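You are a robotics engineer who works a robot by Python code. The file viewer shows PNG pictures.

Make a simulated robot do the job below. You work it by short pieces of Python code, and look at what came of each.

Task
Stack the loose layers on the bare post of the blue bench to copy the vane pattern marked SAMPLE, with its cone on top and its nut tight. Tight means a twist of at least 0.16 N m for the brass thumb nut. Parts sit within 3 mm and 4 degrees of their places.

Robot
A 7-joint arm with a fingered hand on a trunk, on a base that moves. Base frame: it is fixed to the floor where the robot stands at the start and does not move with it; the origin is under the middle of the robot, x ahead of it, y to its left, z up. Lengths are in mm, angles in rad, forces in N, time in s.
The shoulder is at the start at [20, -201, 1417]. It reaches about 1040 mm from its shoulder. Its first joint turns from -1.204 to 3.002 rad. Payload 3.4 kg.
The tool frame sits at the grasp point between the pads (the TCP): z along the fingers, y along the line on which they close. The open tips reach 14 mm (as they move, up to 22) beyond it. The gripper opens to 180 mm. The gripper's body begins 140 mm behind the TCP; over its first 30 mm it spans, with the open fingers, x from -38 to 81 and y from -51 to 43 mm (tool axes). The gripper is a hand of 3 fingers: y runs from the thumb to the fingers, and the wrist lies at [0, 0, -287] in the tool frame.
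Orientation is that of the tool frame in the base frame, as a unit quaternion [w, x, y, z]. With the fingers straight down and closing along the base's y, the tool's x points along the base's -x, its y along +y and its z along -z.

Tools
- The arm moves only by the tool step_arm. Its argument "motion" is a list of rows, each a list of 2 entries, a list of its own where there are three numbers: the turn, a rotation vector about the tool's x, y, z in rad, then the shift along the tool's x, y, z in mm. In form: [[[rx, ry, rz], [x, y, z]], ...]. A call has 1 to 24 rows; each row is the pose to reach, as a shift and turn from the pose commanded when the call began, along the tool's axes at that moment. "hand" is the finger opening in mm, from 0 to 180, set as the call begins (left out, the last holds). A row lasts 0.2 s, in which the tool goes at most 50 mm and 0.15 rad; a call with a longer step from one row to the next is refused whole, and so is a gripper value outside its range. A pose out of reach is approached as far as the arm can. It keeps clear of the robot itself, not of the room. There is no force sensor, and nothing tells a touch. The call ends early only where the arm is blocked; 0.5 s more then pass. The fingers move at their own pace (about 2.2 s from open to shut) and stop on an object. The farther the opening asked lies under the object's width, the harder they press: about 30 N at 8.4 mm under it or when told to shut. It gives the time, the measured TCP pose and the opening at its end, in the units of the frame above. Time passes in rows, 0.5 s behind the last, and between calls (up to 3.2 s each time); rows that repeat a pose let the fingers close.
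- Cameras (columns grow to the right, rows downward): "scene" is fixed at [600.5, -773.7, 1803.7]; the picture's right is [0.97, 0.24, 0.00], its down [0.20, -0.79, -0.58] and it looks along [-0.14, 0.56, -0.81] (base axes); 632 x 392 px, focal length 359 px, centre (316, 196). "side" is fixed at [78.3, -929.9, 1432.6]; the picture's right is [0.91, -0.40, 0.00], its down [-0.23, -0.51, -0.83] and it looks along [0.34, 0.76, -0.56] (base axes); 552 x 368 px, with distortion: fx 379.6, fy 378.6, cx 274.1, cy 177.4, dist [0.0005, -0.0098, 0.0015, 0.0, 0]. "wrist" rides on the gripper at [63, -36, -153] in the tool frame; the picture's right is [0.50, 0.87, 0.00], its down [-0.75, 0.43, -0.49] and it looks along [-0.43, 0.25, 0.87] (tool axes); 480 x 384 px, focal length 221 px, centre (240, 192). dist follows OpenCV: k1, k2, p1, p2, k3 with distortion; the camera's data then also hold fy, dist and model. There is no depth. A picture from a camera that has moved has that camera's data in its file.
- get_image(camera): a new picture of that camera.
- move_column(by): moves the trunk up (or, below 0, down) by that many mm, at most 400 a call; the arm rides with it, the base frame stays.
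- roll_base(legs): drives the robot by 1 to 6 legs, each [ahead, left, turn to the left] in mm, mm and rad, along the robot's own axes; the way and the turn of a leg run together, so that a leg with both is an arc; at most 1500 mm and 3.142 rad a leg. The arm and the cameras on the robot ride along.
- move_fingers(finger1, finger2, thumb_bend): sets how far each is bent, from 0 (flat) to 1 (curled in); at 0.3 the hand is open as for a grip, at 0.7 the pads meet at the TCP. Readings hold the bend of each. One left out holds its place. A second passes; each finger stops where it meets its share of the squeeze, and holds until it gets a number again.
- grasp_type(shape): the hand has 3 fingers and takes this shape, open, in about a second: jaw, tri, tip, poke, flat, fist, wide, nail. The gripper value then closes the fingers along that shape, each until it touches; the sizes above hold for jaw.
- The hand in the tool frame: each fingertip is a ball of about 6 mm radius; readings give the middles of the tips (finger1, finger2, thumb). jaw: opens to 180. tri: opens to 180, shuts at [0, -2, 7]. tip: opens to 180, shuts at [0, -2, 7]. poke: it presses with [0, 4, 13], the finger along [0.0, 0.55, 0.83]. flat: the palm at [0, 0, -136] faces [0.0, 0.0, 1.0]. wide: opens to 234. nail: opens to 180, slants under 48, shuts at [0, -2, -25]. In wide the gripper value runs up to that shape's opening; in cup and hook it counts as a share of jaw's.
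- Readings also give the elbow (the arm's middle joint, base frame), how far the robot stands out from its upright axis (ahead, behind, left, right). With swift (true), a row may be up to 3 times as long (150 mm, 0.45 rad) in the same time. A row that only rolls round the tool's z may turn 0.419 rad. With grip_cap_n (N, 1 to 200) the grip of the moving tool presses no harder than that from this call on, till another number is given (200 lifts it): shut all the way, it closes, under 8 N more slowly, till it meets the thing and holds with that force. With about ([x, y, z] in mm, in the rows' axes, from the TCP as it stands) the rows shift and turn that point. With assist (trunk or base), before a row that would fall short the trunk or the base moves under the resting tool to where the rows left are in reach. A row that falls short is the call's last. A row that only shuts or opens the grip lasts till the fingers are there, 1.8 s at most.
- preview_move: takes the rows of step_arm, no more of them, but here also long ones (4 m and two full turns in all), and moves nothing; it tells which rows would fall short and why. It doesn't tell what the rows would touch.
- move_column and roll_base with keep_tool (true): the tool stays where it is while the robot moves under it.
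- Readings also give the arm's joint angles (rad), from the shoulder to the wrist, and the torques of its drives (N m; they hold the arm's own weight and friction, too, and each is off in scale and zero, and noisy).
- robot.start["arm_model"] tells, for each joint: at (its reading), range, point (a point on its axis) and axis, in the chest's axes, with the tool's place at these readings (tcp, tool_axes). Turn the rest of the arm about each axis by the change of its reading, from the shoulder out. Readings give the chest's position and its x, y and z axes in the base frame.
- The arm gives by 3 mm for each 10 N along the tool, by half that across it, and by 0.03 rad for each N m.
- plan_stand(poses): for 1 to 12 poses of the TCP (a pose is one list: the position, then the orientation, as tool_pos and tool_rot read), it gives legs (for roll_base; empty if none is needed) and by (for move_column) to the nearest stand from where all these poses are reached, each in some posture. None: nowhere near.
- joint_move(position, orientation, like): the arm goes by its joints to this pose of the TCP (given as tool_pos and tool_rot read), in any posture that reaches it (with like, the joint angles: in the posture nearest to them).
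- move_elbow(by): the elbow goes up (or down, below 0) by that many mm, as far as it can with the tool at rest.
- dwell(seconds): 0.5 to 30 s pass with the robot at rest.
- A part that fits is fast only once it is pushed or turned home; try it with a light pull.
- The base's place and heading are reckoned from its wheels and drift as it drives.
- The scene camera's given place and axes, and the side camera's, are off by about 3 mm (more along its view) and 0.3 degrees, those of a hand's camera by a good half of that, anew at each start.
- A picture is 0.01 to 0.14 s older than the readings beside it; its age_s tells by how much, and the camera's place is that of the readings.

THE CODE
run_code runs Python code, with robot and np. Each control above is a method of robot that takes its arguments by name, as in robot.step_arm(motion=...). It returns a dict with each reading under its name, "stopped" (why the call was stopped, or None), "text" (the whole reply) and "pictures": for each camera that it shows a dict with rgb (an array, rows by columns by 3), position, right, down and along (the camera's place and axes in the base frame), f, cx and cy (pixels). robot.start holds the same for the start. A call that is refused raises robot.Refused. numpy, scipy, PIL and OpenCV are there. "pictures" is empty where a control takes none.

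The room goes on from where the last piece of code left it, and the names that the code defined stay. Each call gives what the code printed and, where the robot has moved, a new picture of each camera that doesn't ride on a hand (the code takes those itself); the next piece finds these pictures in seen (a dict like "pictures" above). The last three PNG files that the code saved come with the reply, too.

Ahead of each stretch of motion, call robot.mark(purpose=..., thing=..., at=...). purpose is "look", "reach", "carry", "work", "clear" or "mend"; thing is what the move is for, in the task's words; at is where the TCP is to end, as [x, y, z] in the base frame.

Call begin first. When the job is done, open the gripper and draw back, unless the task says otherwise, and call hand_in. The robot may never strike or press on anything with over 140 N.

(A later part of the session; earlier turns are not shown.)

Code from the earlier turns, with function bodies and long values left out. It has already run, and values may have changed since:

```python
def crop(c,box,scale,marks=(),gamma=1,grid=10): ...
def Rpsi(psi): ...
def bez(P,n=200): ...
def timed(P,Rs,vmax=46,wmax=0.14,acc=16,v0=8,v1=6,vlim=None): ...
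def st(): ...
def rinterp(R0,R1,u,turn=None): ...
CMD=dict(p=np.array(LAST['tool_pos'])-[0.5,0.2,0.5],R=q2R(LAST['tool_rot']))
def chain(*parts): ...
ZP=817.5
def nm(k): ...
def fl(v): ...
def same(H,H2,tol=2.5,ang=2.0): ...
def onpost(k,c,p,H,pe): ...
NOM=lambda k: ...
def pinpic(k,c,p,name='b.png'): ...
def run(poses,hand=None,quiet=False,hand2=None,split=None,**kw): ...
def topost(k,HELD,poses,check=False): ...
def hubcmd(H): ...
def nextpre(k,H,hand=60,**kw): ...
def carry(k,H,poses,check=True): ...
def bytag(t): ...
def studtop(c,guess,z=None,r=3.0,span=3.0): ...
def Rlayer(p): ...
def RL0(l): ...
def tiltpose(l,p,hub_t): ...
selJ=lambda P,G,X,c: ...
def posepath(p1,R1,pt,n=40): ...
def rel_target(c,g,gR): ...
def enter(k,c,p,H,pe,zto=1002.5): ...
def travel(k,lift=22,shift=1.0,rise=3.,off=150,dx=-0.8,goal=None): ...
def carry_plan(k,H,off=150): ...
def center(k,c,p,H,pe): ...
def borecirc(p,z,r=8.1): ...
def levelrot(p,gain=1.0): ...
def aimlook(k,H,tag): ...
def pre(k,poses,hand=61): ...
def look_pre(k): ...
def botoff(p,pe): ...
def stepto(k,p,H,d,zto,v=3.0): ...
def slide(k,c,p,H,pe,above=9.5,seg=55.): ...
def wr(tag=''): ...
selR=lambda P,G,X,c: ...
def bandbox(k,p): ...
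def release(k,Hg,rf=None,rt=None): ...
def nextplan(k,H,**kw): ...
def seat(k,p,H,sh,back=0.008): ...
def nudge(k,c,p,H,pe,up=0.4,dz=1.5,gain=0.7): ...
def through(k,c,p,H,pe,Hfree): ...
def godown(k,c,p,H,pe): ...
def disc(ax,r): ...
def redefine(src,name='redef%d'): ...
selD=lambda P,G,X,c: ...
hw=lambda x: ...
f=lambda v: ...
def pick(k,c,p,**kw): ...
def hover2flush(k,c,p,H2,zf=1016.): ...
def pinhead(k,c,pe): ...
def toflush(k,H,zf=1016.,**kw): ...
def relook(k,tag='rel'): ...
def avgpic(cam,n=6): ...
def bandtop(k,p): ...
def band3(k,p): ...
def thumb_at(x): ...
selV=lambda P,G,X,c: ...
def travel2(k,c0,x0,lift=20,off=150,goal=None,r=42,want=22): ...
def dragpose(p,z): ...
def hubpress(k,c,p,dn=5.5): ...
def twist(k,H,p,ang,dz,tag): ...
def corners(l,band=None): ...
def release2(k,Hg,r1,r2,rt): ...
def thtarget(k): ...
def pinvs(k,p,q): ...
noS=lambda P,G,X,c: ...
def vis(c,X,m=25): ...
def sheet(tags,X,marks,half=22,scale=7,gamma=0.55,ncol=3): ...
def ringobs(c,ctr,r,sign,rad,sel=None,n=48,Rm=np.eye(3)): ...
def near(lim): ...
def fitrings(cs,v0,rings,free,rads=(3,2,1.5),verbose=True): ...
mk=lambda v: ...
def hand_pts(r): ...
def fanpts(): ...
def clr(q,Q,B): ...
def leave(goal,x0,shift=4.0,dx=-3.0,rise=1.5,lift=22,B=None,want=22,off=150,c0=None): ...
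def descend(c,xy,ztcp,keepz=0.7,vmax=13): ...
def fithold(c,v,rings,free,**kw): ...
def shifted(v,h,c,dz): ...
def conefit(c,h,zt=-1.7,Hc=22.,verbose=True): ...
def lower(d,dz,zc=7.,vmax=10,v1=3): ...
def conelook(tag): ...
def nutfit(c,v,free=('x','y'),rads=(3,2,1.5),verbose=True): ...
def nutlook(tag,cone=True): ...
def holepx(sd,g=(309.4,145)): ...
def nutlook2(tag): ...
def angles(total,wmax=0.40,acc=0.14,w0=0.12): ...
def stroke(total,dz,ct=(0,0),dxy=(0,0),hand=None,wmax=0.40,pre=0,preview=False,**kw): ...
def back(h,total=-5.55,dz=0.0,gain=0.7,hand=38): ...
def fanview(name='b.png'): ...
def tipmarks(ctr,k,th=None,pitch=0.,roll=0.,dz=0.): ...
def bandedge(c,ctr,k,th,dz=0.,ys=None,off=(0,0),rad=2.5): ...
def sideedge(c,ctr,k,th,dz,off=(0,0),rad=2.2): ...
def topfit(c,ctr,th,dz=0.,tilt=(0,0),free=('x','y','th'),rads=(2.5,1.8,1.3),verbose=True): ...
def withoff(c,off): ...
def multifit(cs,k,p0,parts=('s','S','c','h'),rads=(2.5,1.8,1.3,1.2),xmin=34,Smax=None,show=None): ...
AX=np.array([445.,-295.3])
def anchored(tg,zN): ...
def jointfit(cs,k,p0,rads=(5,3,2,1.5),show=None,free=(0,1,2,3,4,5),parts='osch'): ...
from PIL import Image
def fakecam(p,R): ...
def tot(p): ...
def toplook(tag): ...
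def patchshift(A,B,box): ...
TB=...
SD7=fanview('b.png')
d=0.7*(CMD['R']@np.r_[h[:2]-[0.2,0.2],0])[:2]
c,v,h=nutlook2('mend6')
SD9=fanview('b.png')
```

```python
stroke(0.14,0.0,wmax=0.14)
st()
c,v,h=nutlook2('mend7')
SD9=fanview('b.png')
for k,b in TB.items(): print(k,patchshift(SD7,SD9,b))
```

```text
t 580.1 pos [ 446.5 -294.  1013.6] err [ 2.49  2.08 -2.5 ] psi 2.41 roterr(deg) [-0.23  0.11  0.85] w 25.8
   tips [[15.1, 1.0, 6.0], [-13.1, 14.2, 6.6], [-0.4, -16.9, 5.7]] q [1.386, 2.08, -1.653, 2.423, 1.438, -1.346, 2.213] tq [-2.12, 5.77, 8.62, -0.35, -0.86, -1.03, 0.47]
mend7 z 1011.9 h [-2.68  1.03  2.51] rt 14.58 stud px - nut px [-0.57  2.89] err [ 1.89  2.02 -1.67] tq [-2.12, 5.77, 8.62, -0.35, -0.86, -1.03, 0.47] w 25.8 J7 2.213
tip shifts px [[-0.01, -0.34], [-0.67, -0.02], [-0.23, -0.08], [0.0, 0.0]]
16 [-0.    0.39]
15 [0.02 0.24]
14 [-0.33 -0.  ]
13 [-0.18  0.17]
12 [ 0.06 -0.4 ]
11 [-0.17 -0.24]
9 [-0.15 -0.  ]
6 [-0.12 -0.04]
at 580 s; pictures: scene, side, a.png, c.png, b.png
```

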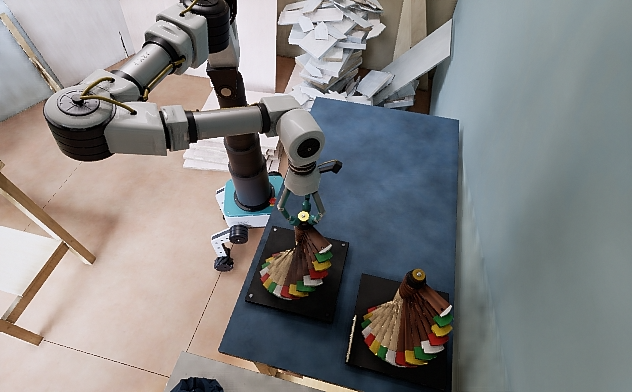

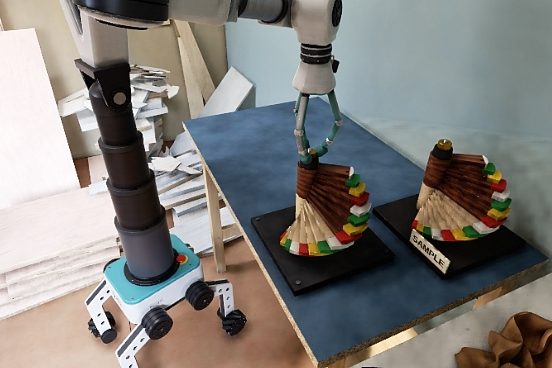

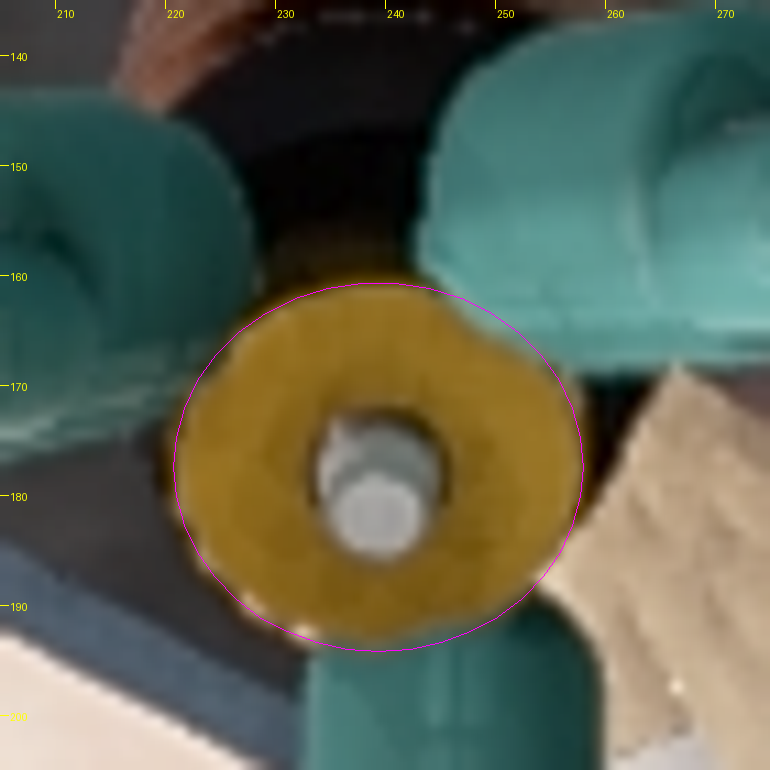

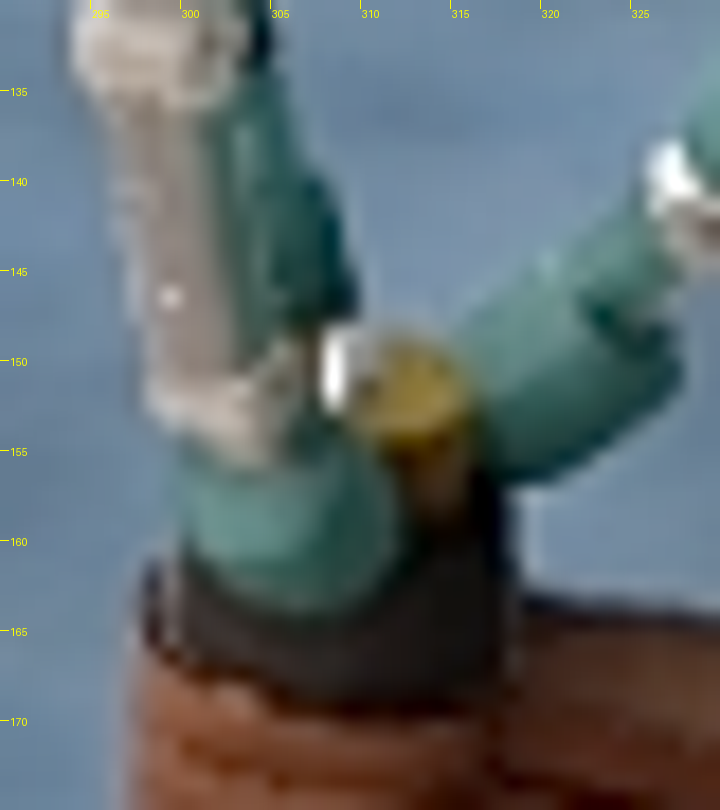

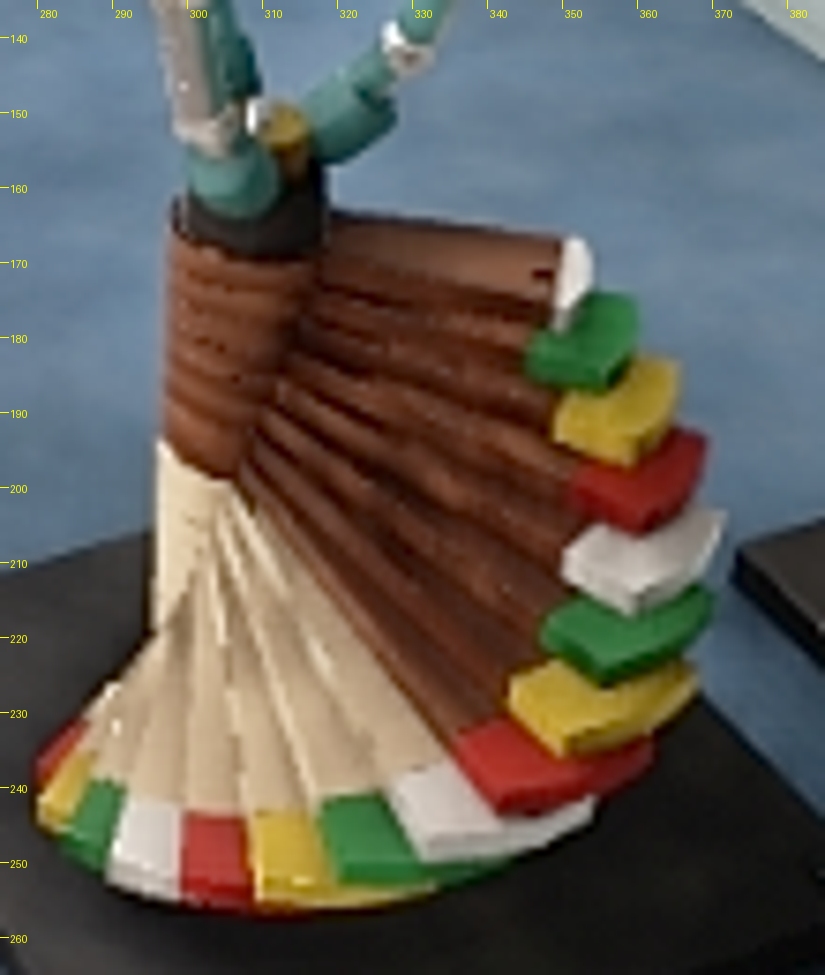

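```python
S,R0=CMD['p'].copy(),CMD['R'].copy()
G=np.array([570.,-205.,1090.]);RG=Rpsi(np.radians(50))
P=chain(np.linspace(S,S+[0,0,24],25),bez([S+[0,0,24],S+[0,0,62],[490,-262,1090],G],150))
s=np.r_[0,np.cumsum(np.linalg.norm(np.diff(P,axis=0),axis=1))];u=np.clip((s-22)/(s[-1]-22),0,1);u=u*u*(3-2*u)
poses=[(S,R0)]*2+timed(P,rinterp(R0,RG,u),vmax=36,acc=10,v0=4)
robot.mark(purpose='clear',thing='brass thumb nut',at=fl(G))
run(poses,hand=80)
cF=wr('final');cF['rgb']=avgpic('wrist',8)['rgb']
SDF=avgpic('side',10);SCF=avgpic('scene',10)
p0=[*AX,NOM(16),ZP+160.8,0,np.radians(2.4)]
for nm,cs in (('wrist+side+scene',[cF,SDF,SCF]),('side+scene',[SDF,SCF]),('wrist+side',[cF,SDF])):
    print(nm);p=multifit(cs,16,p0);print(' total',tot(p))
Image.fromarray(cF['rgb']).resize((960,768),Image.LANCZOS).save('a.png')
crop(SDF,(270,130,520,275),4.6,[],gamma=0.7,grid=0).save('b.png')
crop(SCF,(240,200,465,380),5,[],gamma=0.7,grid=0).save('c.png')
```

```text
t 585.0 pos [ 571.7 -204.  1087.9] err [ 1.7  1.  -2.1] psi 49.8 roterr(deg) [ 0.15 -0.06 -0.2 ] w 80.2
   tips [[41.0, 23.1, 6.7], [-40.1, 22.6, 7.7], [-0.2, -46.2, 7.1]] q [1.468, 1.676, -1.435, 2.239, 1.592, -1.588, 1.597] tq [7.81, 3.09, 9.93, -0.15, -0.76, -0.08, -0.02]
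wrist+side+scene
th -39.13 roll -0.85 pitch 2.44 +- [0.25 0.34 0.27] n 223 off [[0.7, -0.0], [0.4, -1.2], [1.6, 0.1]]
 total 2.83
side+scene
th -38.16 roll -1.73 pitch 3.28 +- [0.45 0.37 0.47] n 154 off [[0.4, -1.3], [1.3, 0.1]]
 total 3.71
wrist+side
th -39.32 roll -0.62 pitch 2.50 +- [0.28 0.35 0.28] n 146 off [[0.8, -0.1], [0.4, -1.3]]
 total 2.89
at 585 s; pictures: scene, side, a.png, b.png, c.png
```

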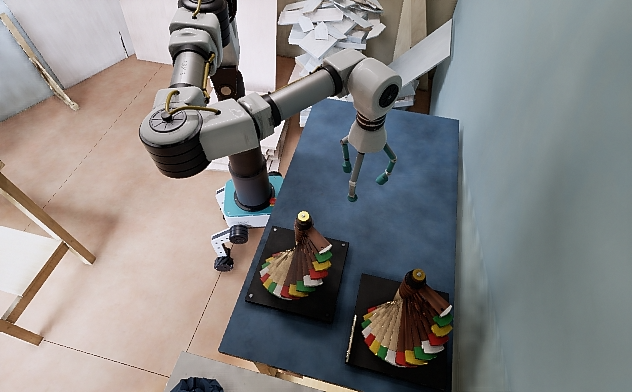

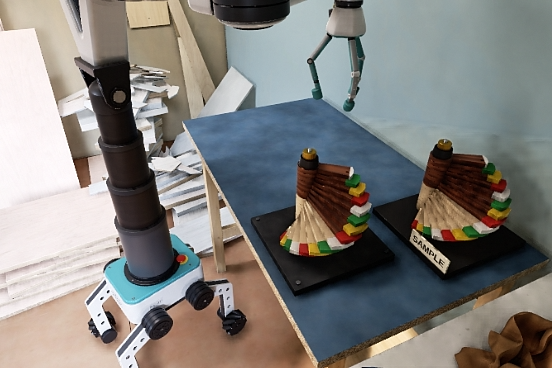

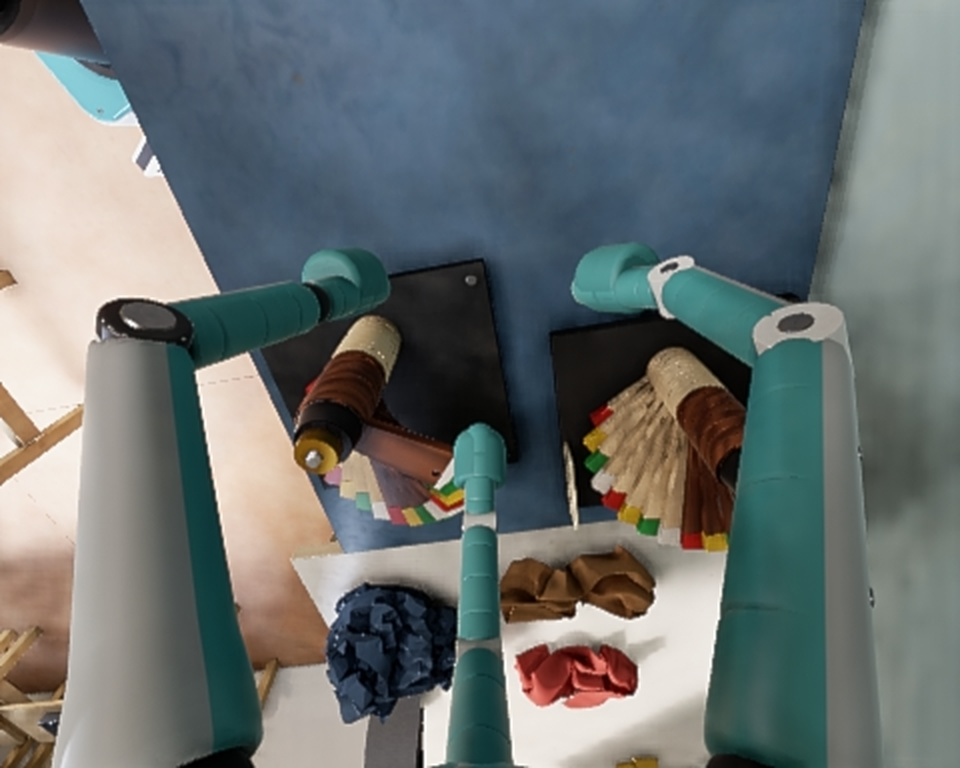

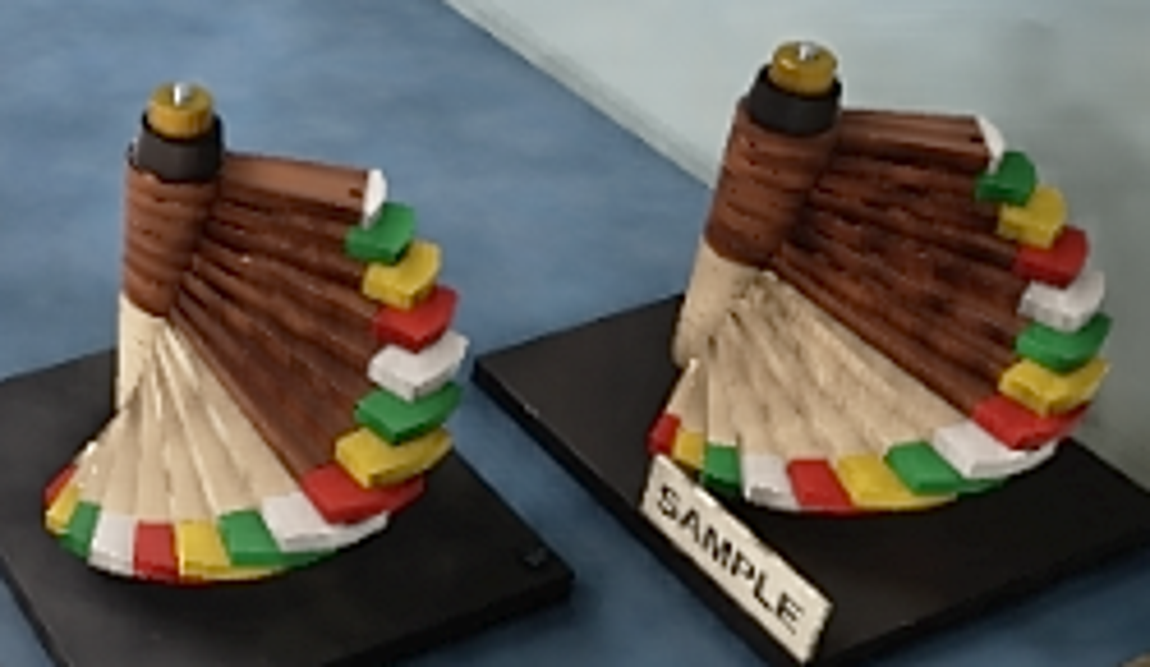

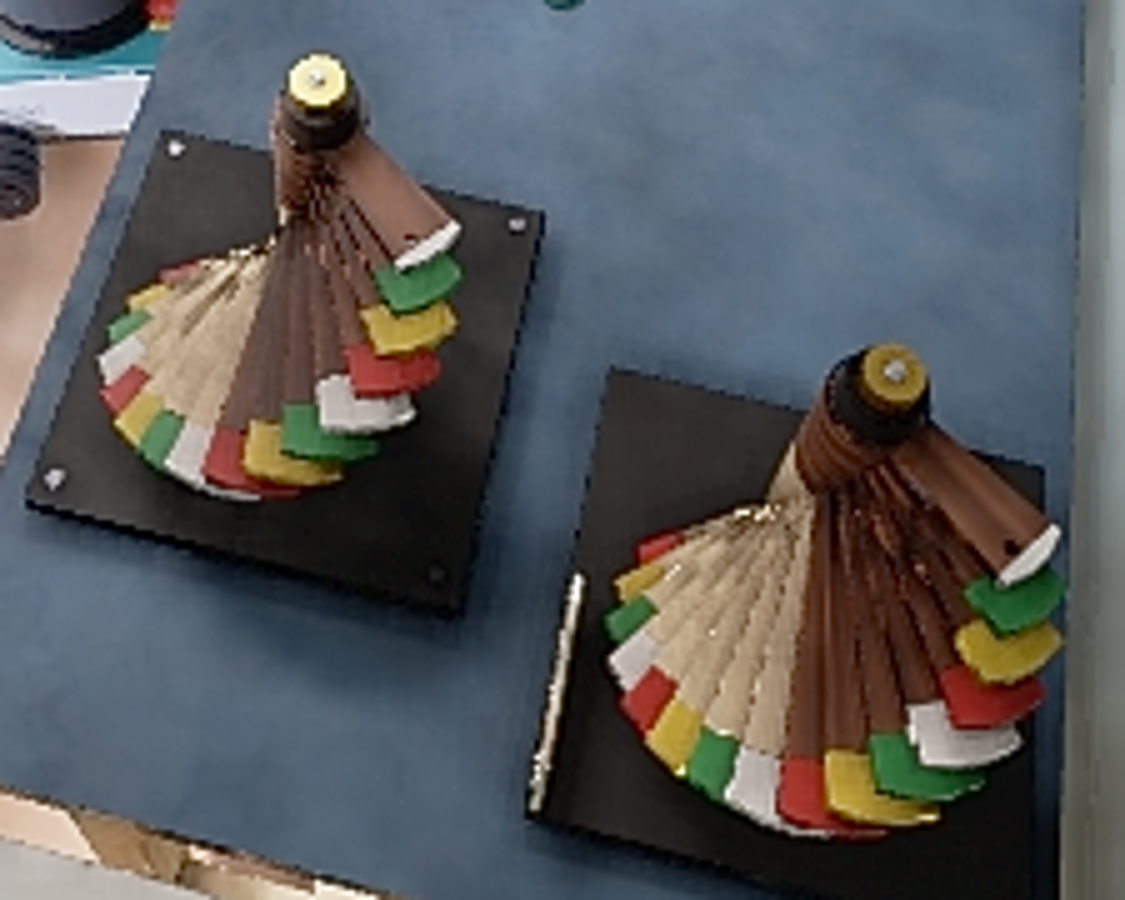

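Request:
hand_in()

```text
Handed in.
```

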